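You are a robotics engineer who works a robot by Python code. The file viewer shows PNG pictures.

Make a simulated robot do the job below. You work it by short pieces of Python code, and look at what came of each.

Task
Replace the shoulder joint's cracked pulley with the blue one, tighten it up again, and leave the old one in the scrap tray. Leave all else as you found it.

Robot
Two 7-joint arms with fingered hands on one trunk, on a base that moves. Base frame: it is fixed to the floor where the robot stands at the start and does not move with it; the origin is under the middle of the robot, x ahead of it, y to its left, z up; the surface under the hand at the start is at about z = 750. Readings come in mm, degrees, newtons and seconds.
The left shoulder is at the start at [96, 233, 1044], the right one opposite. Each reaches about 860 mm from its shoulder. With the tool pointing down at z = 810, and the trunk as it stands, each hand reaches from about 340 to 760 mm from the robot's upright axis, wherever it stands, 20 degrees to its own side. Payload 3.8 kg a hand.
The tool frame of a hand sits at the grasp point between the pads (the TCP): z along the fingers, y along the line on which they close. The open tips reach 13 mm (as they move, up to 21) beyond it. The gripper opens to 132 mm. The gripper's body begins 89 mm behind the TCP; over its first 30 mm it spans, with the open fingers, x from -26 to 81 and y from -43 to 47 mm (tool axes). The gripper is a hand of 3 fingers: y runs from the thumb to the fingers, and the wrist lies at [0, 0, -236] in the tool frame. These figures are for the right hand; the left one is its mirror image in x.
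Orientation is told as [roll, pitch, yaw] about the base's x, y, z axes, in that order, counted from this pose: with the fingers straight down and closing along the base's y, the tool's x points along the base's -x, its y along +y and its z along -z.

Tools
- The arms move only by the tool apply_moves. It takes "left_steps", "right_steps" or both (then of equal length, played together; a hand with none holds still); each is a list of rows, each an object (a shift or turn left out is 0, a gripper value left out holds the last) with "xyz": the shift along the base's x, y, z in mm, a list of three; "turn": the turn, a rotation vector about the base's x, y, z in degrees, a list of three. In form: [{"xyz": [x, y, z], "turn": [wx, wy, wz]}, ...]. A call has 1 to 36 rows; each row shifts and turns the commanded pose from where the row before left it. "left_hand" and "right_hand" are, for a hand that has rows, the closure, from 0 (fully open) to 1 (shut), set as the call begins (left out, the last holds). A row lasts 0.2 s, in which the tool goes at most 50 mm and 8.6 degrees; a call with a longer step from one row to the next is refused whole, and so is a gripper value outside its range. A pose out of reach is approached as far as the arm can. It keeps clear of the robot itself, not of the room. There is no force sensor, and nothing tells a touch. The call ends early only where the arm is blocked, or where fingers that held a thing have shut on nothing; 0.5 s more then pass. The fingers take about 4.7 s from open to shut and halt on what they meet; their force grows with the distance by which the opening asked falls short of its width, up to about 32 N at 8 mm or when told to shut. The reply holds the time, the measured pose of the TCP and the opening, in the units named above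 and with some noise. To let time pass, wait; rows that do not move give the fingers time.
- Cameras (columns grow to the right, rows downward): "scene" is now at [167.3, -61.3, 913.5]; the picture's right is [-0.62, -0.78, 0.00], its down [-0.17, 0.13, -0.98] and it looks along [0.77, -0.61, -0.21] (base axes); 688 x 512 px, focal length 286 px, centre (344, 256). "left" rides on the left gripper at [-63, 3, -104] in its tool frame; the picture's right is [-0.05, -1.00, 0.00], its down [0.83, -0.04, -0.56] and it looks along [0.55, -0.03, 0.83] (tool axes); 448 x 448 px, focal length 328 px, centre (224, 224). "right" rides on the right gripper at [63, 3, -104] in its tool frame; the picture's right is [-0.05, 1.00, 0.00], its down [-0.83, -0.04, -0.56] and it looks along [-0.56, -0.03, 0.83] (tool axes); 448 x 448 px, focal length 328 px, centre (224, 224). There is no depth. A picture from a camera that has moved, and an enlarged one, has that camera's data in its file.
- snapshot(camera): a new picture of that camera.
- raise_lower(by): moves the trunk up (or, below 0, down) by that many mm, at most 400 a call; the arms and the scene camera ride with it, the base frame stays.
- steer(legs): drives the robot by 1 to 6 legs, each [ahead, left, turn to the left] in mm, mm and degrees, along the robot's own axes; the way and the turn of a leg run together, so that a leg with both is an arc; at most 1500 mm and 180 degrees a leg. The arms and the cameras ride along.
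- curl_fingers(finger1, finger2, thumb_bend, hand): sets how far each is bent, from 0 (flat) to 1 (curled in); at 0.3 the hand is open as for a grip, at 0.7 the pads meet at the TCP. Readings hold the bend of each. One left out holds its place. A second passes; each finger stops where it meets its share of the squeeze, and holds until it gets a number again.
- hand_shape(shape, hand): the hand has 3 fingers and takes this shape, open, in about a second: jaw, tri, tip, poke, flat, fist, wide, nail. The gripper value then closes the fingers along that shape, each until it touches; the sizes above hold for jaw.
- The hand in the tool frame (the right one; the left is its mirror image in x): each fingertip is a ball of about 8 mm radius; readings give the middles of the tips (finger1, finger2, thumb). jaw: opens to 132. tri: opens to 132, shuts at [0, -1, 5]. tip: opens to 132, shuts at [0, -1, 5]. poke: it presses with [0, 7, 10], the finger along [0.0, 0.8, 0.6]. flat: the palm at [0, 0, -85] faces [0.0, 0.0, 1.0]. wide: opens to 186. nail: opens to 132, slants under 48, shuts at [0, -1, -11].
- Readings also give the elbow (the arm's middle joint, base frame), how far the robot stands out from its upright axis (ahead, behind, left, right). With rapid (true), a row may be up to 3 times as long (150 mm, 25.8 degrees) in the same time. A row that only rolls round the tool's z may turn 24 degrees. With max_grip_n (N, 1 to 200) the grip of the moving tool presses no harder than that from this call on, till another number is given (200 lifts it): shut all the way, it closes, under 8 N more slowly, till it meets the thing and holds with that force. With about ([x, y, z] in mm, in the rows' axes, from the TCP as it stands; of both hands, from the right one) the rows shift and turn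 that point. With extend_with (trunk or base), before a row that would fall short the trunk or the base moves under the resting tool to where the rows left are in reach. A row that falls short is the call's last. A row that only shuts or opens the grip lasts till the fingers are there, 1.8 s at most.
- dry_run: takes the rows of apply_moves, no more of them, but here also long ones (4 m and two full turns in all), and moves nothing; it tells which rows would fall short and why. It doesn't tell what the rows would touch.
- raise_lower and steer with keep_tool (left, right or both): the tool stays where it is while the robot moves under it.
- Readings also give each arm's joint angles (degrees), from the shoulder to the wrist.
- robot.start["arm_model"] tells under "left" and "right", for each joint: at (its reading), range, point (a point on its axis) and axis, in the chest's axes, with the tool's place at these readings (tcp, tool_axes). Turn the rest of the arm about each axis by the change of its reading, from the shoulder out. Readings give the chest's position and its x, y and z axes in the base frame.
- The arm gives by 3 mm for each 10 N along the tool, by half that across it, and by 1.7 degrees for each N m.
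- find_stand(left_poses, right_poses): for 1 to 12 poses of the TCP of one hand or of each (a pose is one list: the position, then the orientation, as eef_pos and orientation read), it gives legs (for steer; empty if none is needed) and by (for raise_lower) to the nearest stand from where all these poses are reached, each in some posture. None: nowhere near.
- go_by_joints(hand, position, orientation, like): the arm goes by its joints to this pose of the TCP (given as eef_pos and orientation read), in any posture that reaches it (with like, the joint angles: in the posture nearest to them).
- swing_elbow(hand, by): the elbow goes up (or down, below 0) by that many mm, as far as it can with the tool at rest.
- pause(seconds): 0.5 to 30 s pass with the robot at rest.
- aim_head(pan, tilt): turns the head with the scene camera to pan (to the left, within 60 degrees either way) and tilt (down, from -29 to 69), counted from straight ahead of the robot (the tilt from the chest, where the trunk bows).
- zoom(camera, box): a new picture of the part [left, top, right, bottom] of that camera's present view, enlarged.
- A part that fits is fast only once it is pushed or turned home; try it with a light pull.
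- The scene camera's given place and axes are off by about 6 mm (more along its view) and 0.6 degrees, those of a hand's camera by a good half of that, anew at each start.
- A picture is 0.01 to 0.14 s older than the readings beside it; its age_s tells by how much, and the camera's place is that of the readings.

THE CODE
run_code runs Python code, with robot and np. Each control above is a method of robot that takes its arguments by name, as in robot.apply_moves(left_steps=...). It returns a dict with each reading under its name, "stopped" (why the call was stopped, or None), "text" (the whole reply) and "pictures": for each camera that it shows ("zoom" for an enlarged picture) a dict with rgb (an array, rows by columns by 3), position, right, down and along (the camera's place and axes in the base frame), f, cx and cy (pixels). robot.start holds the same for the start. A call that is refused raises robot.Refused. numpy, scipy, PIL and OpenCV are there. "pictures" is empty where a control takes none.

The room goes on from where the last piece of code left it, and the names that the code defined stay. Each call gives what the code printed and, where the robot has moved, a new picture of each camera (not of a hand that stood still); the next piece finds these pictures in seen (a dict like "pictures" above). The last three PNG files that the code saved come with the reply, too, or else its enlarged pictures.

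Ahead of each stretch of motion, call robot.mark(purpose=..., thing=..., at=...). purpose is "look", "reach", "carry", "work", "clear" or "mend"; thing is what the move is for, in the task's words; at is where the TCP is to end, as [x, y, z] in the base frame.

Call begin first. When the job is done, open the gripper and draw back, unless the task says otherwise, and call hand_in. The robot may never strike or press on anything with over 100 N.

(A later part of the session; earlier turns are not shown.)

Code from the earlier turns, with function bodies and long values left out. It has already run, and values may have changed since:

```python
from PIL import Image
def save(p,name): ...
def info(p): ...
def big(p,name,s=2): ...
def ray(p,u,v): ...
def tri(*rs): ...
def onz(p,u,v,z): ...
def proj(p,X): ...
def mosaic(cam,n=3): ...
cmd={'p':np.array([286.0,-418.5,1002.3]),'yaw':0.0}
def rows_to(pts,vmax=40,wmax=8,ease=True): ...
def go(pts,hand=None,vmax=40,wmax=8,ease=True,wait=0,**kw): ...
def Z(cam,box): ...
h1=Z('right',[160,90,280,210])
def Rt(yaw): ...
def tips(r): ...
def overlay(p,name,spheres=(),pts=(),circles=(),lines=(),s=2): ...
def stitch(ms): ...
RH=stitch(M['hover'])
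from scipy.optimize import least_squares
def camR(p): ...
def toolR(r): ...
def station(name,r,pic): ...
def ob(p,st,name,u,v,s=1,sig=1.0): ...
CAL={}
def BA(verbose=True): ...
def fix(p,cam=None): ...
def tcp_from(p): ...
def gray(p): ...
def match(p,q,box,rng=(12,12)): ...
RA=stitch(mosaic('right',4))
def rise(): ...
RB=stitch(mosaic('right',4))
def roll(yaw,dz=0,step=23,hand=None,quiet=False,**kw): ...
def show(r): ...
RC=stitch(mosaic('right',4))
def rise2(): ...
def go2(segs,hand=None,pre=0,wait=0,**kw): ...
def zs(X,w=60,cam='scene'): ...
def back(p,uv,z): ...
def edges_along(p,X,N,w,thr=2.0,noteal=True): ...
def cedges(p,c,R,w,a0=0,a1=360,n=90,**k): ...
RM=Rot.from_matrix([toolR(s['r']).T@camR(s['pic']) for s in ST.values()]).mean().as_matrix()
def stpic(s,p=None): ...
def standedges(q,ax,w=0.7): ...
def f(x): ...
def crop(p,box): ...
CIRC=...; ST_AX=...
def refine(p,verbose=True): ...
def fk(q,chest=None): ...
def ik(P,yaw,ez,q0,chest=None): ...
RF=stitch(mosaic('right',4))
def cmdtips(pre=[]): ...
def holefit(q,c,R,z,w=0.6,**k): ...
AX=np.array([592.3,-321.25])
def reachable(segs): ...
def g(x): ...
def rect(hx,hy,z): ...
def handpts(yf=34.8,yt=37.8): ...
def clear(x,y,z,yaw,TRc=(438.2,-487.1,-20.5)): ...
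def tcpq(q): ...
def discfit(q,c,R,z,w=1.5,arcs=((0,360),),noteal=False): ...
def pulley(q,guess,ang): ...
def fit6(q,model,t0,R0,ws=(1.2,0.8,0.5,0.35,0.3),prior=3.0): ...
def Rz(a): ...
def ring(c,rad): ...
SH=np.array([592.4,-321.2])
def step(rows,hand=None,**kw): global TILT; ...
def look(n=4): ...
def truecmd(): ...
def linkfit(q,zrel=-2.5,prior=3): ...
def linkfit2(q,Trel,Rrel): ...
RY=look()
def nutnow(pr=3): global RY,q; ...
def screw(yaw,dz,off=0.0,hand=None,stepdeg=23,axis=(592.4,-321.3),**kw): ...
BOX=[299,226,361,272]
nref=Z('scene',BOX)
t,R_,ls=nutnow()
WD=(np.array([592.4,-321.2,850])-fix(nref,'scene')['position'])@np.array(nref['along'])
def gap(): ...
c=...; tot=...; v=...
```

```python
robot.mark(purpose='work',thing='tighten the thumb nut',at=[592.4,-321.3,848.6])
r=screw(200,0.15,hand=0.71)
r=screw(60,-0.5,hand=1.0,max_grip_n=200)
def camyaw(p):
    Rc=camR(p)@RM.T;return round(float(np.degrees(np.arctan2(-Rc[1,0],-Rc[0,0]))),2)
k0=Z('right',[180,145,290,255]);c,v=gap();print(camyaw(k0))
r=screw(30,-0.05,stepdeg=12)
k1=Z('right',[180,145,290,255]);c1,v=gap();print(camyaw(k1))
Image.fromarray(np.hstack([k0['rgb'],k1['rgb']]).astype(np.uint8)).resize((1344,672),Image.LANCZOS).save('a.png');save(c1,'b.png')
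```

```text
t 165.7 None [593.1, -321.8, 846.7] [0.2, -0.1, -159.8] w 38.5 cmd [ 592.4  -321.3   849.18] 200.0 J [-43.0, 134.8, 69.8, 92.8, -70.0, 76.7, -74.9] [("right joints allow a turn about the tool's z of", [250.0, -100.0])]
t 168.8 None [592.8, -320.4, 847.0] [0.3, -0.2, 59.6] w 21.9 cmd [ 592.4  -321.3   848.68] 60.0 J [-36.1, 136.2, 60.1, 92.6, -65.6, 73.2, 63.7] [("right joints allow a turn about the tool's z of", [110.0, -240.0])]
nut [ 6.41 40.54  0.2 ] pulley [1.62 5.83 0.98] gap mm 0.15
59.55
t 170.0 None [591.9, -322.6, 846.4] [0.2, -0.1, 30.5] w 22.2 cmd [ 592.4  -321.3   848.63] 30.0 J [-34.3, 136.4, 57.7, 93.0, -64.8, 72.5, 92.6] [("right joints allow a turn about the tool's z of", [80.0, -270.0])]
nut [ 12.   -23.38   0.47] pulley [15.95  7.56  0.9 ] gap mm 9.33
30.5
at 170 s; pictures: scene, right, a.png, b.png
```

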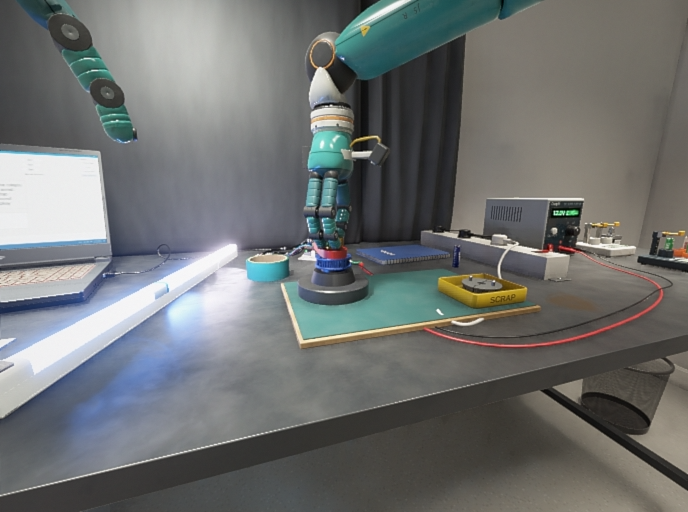

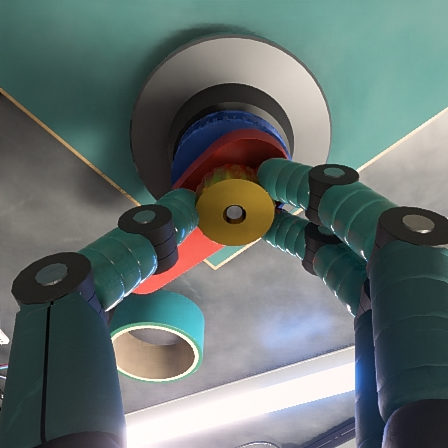

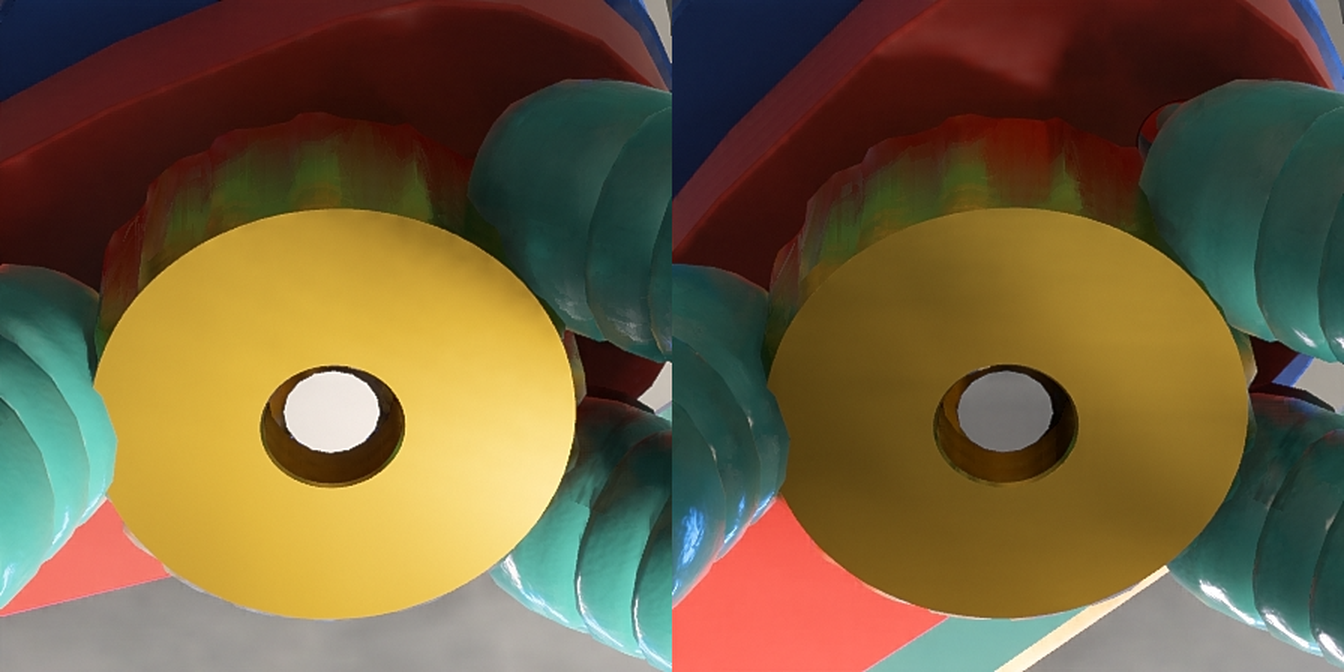

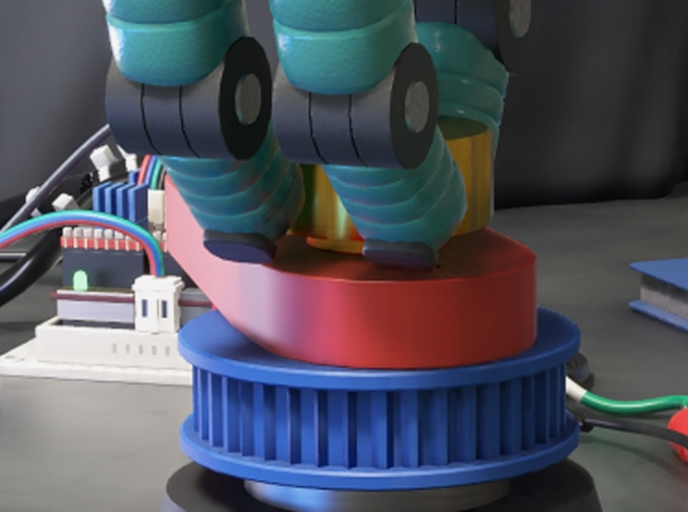

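```python
print('background',match(nref,c1,(20,230,105,350),(20,20)),'cone/collar',match(nref,c1,(150,455,580,495),(25,15)))
print('earlier background',match(nref,c,(20,230,105,350),(20,20)),'cone/collar',match(nref,c,(150,455,580,495),(25,15)))
RZ=look();q=fix(RZ,'right');print(tcpq(q)[0])
overlay(q,'a.png',circles=[((*ST_AX,z),R_) for z,R_ in CIRC],pts=[CAL['P'][k] for k in ('c4','far','near')],lines=[[CAL['P'][k] for k in ('c2','c4')],[CAL['P']['c4'],CAL['P']['c4']*0.4+CAL['P']['c3']*0.6]],s=1)
Image.open('a.png').crop((0,0,1792,1300)).save('a.png')
w=Z('scene',[265,215,465,364]);overlay(fix(w,'scene'),'b.png',circles=[((*ST_AX,z),R_) for z,R_ in CIRC],lines=[[CAL['P'][k] for k in ('c2','c4','c3')],rect(40,45,782.3)])
save(c,'c.png')
```

```text
background [-2.14  2.85  0.99] cone/collar [9.97 7.35 0.97]
earlier background [0.73 2.37 0.99] cone/collar [1.71 5.83 0.99]
[ 591.9291911  -323.42457214  846.79393472]
at 170 s; pictures: a.png, b.png, c.png
```

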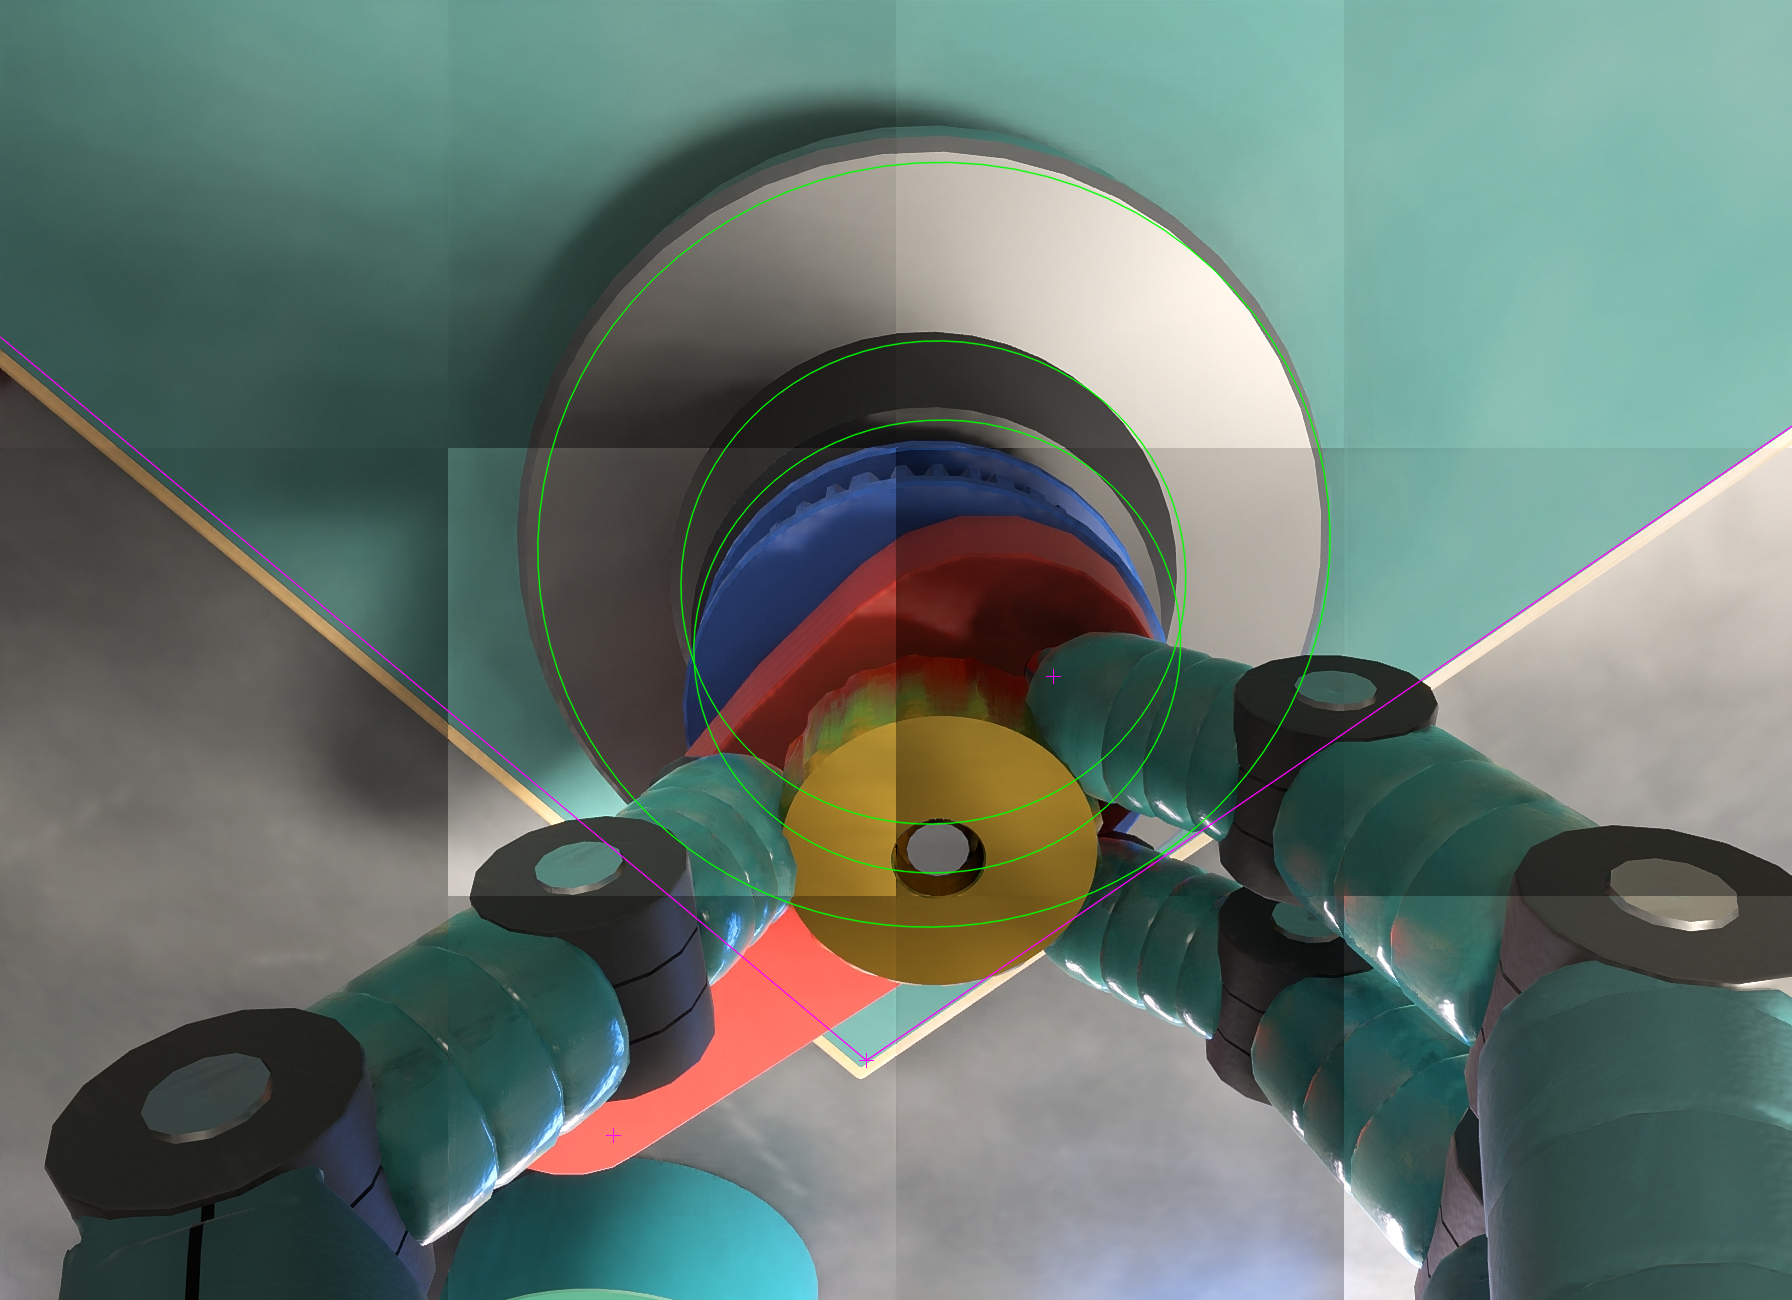

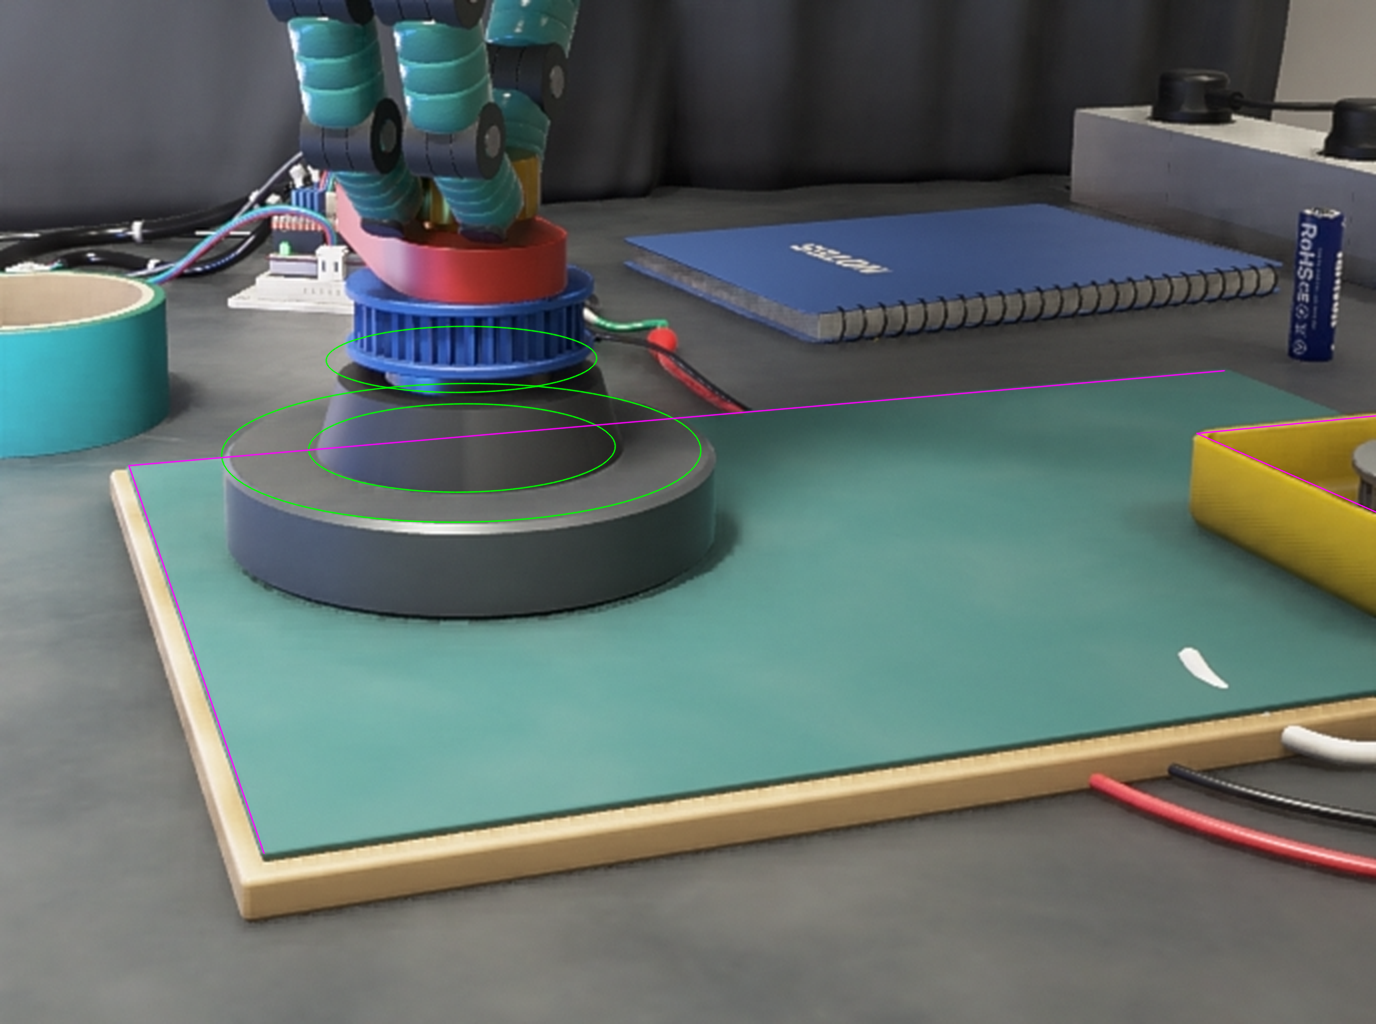

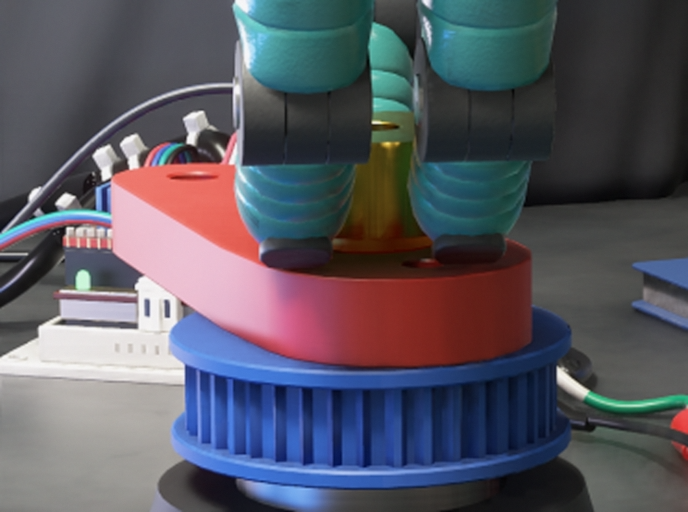

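```python
def depth(q,c0,name):
    a=holefit(q,c0,15.3,848.4,1.2)[0]
    T,Rc=tcpq(q);v=a[:2]-q['position'][:2];d=np.linalg.norm(v);v/=d;ang=np.degrees(np.arctan2(v[1],v[0]))
    def cf(c,R,z,arcs,w):
        c=np.array(c[:2])
        for it in range(3):
            e=back(q,np.vstack([cedges(q,(*c,z),R,w,ang+a0,ang+a1,n=int(a1-a0)//2,noteal=False) for a0,a1 in arcs]),z)[:,:2]
            s=least_squares(lambda x:np.linalg.norm(e-x[:2],axis=1)-x[2],[*c,R],loss='cauchy',f_scale=0.06);c=s.x[:2];R=s.x[2];w=max(0.3,w*.6)
        return s.x
    a=cf(a,15.3,848.4,((-55,50),(125,250)),0.5);b=cf(a,3.08,846.3,((0,360),),0.7)
    tn=d/(q['position'][2]-848.4);o=a[:2]-b[:2]
    print(name,'nut above start level ~',round(o@v/tn,3),'side',round(o@[-v[1],v[0]],3),'radii',a[2].round(2),b[2].round(2),a[:2].round(1))
depth(fix(RH,'right'),SH,'start');depth(fix(h1,'right'),SH,'start zoom');depth(fix(RA,'right'),SH,'+24deg');depth(fix(RB,'right'),SH,'+180');depth(fix(RC,'right'),SH,'+318')
depth(fix(k0,'right'),SH,'k0');depth(fix(k1,'right'),[591.6,-323.2],'now zoom');depth(fix(RZ,'right'),[591.6,-323.2],'now')
def facets(q,c0,name):
    a=np.degrees(np.arctan2(q['position'][1]-c0[1],q['position'][0]-c0[0]));c=np.array(c0,float);R=35.06
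    for w in (1.5,0.7):
        e=back(q,cedges(q,(*c,781),R,w,a-75,a+75,n=600),781)[:,:2]
        s=least_squares(lambda x:np.linalg.norm(e-x[:2],axis=1)-x[2],[*c,R],loss='cauchy',f_scale=0.15);c=s.x[:2];R=s.x[2]
    th=np.arctan2(*(e-c).T[::-1]);res=np.clip(s.fun,-.2,.2)
    F={n:(res*np.exp(1j*n*th)).mean() for n in (24,28,32,36,40,48)};n=max(F,key=lambda k:abs(F[k]))
    print(name,'facets',n,round(abs(F[n]),3),'phase deg',round(np.degrees(np.angle(F[n]))/n,2))
for nm,p in (('start',RH),('A',RA),('C',RC),('F',RF),('Y',RY)): facets(fix(p,'right'),SH,nm)
facets(fix(RZ,'right'),[591.6,-323.4],'now')
Image.fromarray(np.hstack([k0['rgb'],k1['rgb']]).astype(np.uint8)).resize((448,224)).save('a.png')
```

```text
start nut above start level ~ -0.289 side -0.004 radii 15.26 3.04 [ 592.3 -321.1]
start zoom nut above start level ~ -0.287 side 0.014 radii 15.26 3.05 [ 592.3 -321.1]
+24deg nut above start level ~ -0.257 side 0.011 radii 15.16 3.02 [ 591.6 -321.7]
+180 nut above start level ~ 0.274 side 0.005 radii 15.44 3.06 [ 590.9 -322. ]
+318 nut above start level ~ 0.801 side 0.036 radii 15.39 3.01 [ 592.7 -322.7]
k0 nut above start level ~ -0.258 side 0.029 radii 15.34 3.07 [ 593.1 -321.5]
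now zoom nut above start level ~ -0.299 side 0.024 radii 15.3 3.04 [ 591.7 -322.9]
now nut above start level ~ -0.308 side 0.026 radii 15.29 3.05 [ 591.7 -322.9]
start facets 48 0.014 phase deg 3.15
A facets 48 0.015 phase deg 3.23
C facets 48 0.015 phase deg 3.17
F facets 48 0.016 phase deg 3.27
Y facets 48 0.014 phase deg 3.2
now facets 48 0.015 phase deg 3.02
at 170 s; pictures: a.png
```

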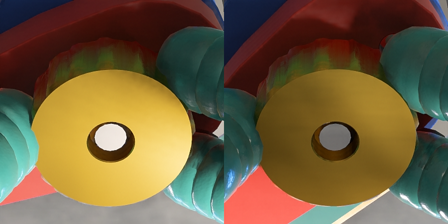

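```python
def poly(q,c0,R,z,name,ns,arc=(0,360),w=0.6):
    c=np.array(c0,float);a=np.degrees(np.arctan2(q['position'][1]-c0[1],q['position'][0]-c0[0]))
    for ww in (w*1.5,w,w*0.6):
        e=back(q,cedges(q,(*c,z),R,ww,a+arc[0],a+arc[1],n=500,noteal=False),z)[:,:2]
        s=least_squares(lambda x:np.linalg.norm(e-x[:2],axis=1)-x[2],[*c,R],loss='cauchy',f_scale=0.1);c=s.x[:2];R=s.x[2]
    th=np.arctan2(*(e-c).T[::-1]);res=np.clip(s.fun,-.15,.15)
    F={n:(res*np.exp(1j*n*th)).mean() for n in ns};top=sorted(F,key=lambda k:-abs(F[k]))[:2]
    print(name,[(n,round(abs(F[n]),4),round(float(np.degrees(np.angle(F[n]))/n),2)) for n in top],round(R,2))
k2=Z('right',[197,177,271,251])
for nm,p,c0 in (('start',h1,(592.4,-321.2)),('A',RA,(591.7,-321.7)),('B',RB,(591,-322.1)),('k0',k0,(593.1,-321.4)),('k1',k1,(591.8,-322.8)),('k2',k2,(591.8,-322.8))): poly(fix(p,'right'),c0,3.05,846.3,nm,range(10,34))
for nm,p,c0 in (('A',RA,(591.7,-321.7)),('Y',RY,(593,-322)),('now',RZ,(591.7,-323.2))): poly(fix(p,'right'),c0,54.57,781,nm,range(24,66,4),(-70,70),0.7)
big(k2,'a.png')
```

```text
start [(16, np.float64(0.0087), -11.14), (11, np.float64(0.0029), -1.44)] 3.05
A [(16, np.float64(0.01), 10.72), (11, np.float64(0.0028), -6.05)] 3.02
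B [(16, np.float64(0.008), 10.63), (15, np.float64(0.0037), 1.33)] 3.06
k0 [(16, np.float64(0.011), 10.69), (32, np.float64(0.0029), -0.55)] 3.07
k1 [(16, np.float64(0.0101), 3.06), (15, np.float64(0.0017), -4.04)] 3.04
k2 [(16, np.float64(0.0109), 3.23), (32, np.float64(0.0021), 2.93)] 3.04
A [(48, np.float64(0.0234), 3.16), (44, np.float64(0.0049), 1.06)] 54.32
Y [(48, np.float64(0.0242), 3.31), (52, np.float64(0.0051), -3.02)] 54.37
now [(48, np.float64(0.0231), 3.08), (52, np.float64(0.0051), 1.88)] 54.55
at 170 s; pictures: a.png
```

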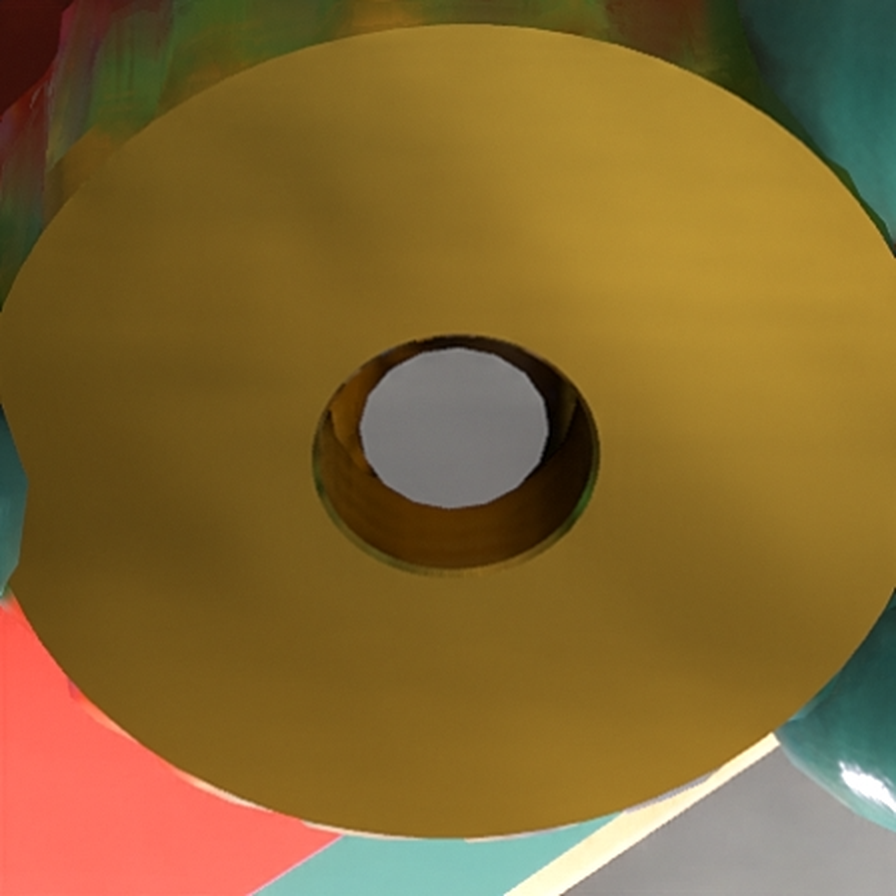

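```python
robot.mark(purpose='clear',thing='thumb nut and shoulder joint',at=[535,-350,950])
r=go2(reachable([([(592,-322,866,30),(590,-323,890,30),(568,-334,928,27),(535,-350,950,22)],24,8)]),hand=0.55,pre=1)
c=zs((*AX,815),80);big(c,'a.png')
RE2=look();q=fix(RE2,'right');Image.fromarray(RE2['rgb'].astype(np.uint8)).resize((1000,1000),Image.LANCZOS).save('b.png')
c2=zs((438,-487,772),130);save(c2,'c.png')
```

```text
t 173.2 None [534.0, -349.7, 948.9] [-0.1, -0.2, 22.0] w 58.5 cmd [ 535. -350.  950.] 22.0 J [-18.8, 123.6, 61.0, 101.0, -64.6, 90.8, 103.4] [("right joints allow a turn about the tool's z of", [70.0, -270.0])]
at 173 s; pictures: scene, right, a.png, b.png, c.png
```

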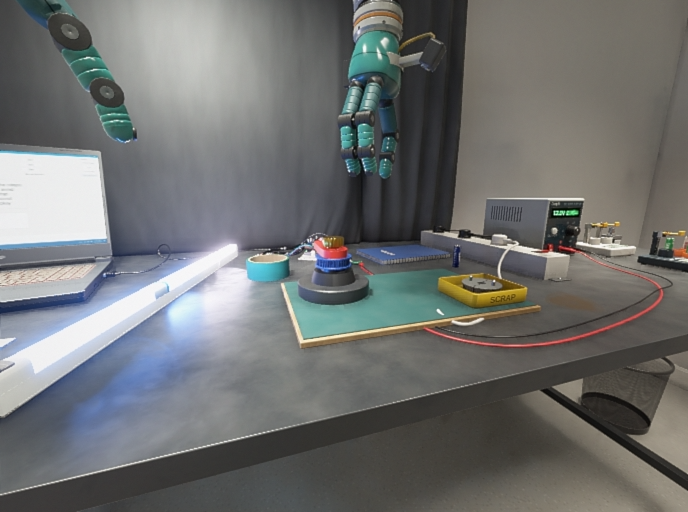

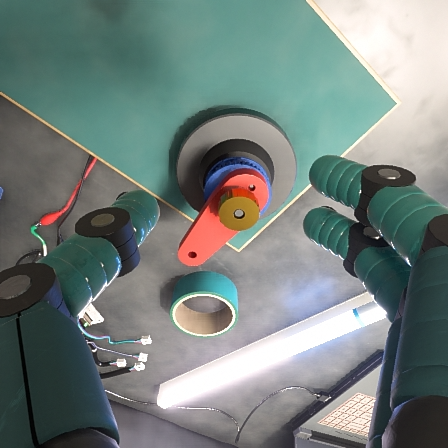

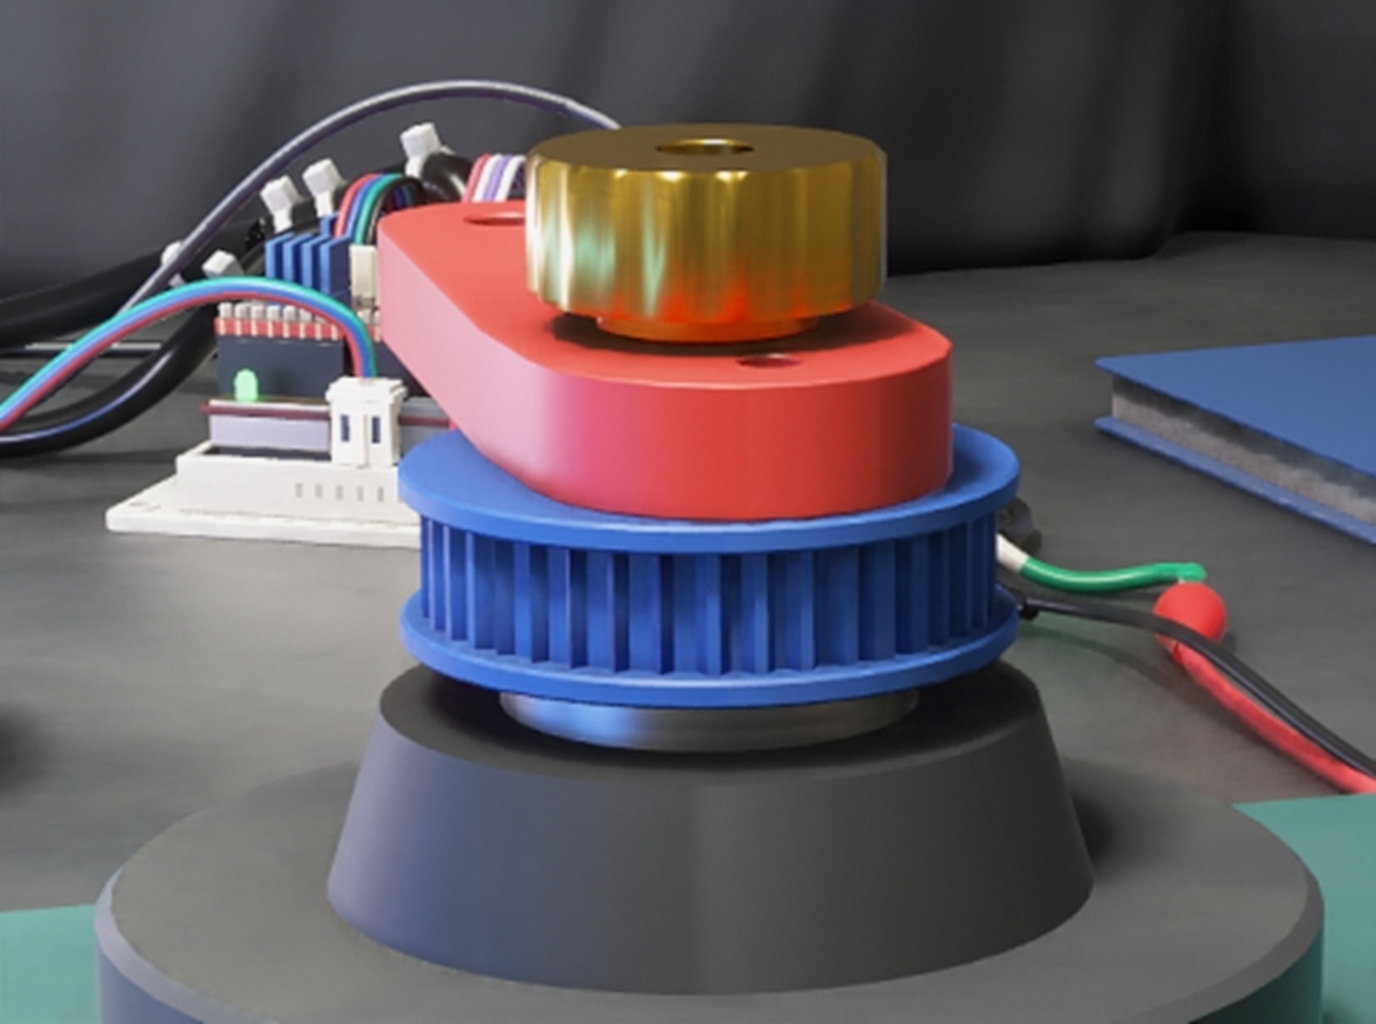

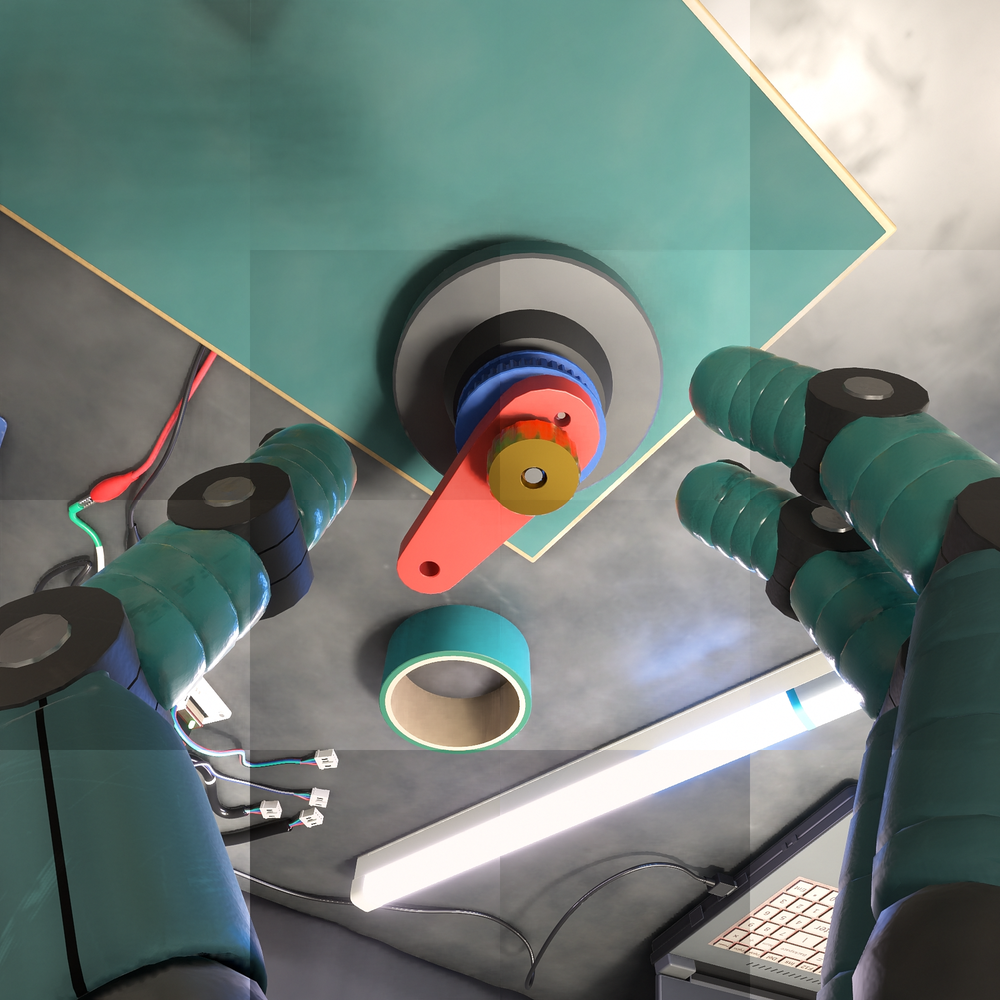

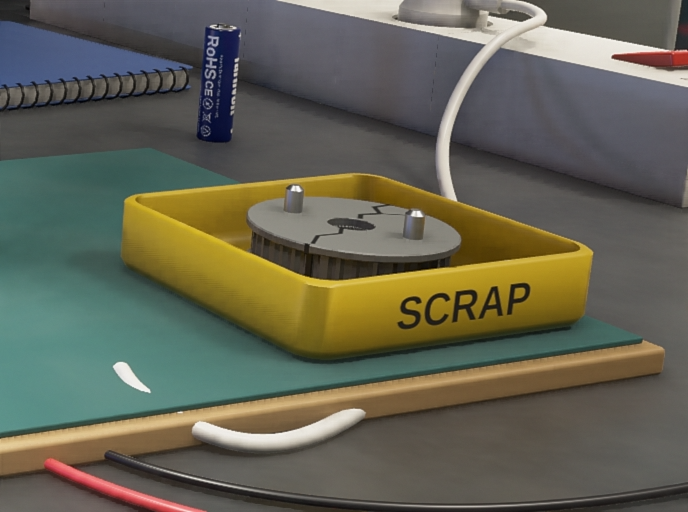

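Request:
hand_in()

```text
Handed in.
```

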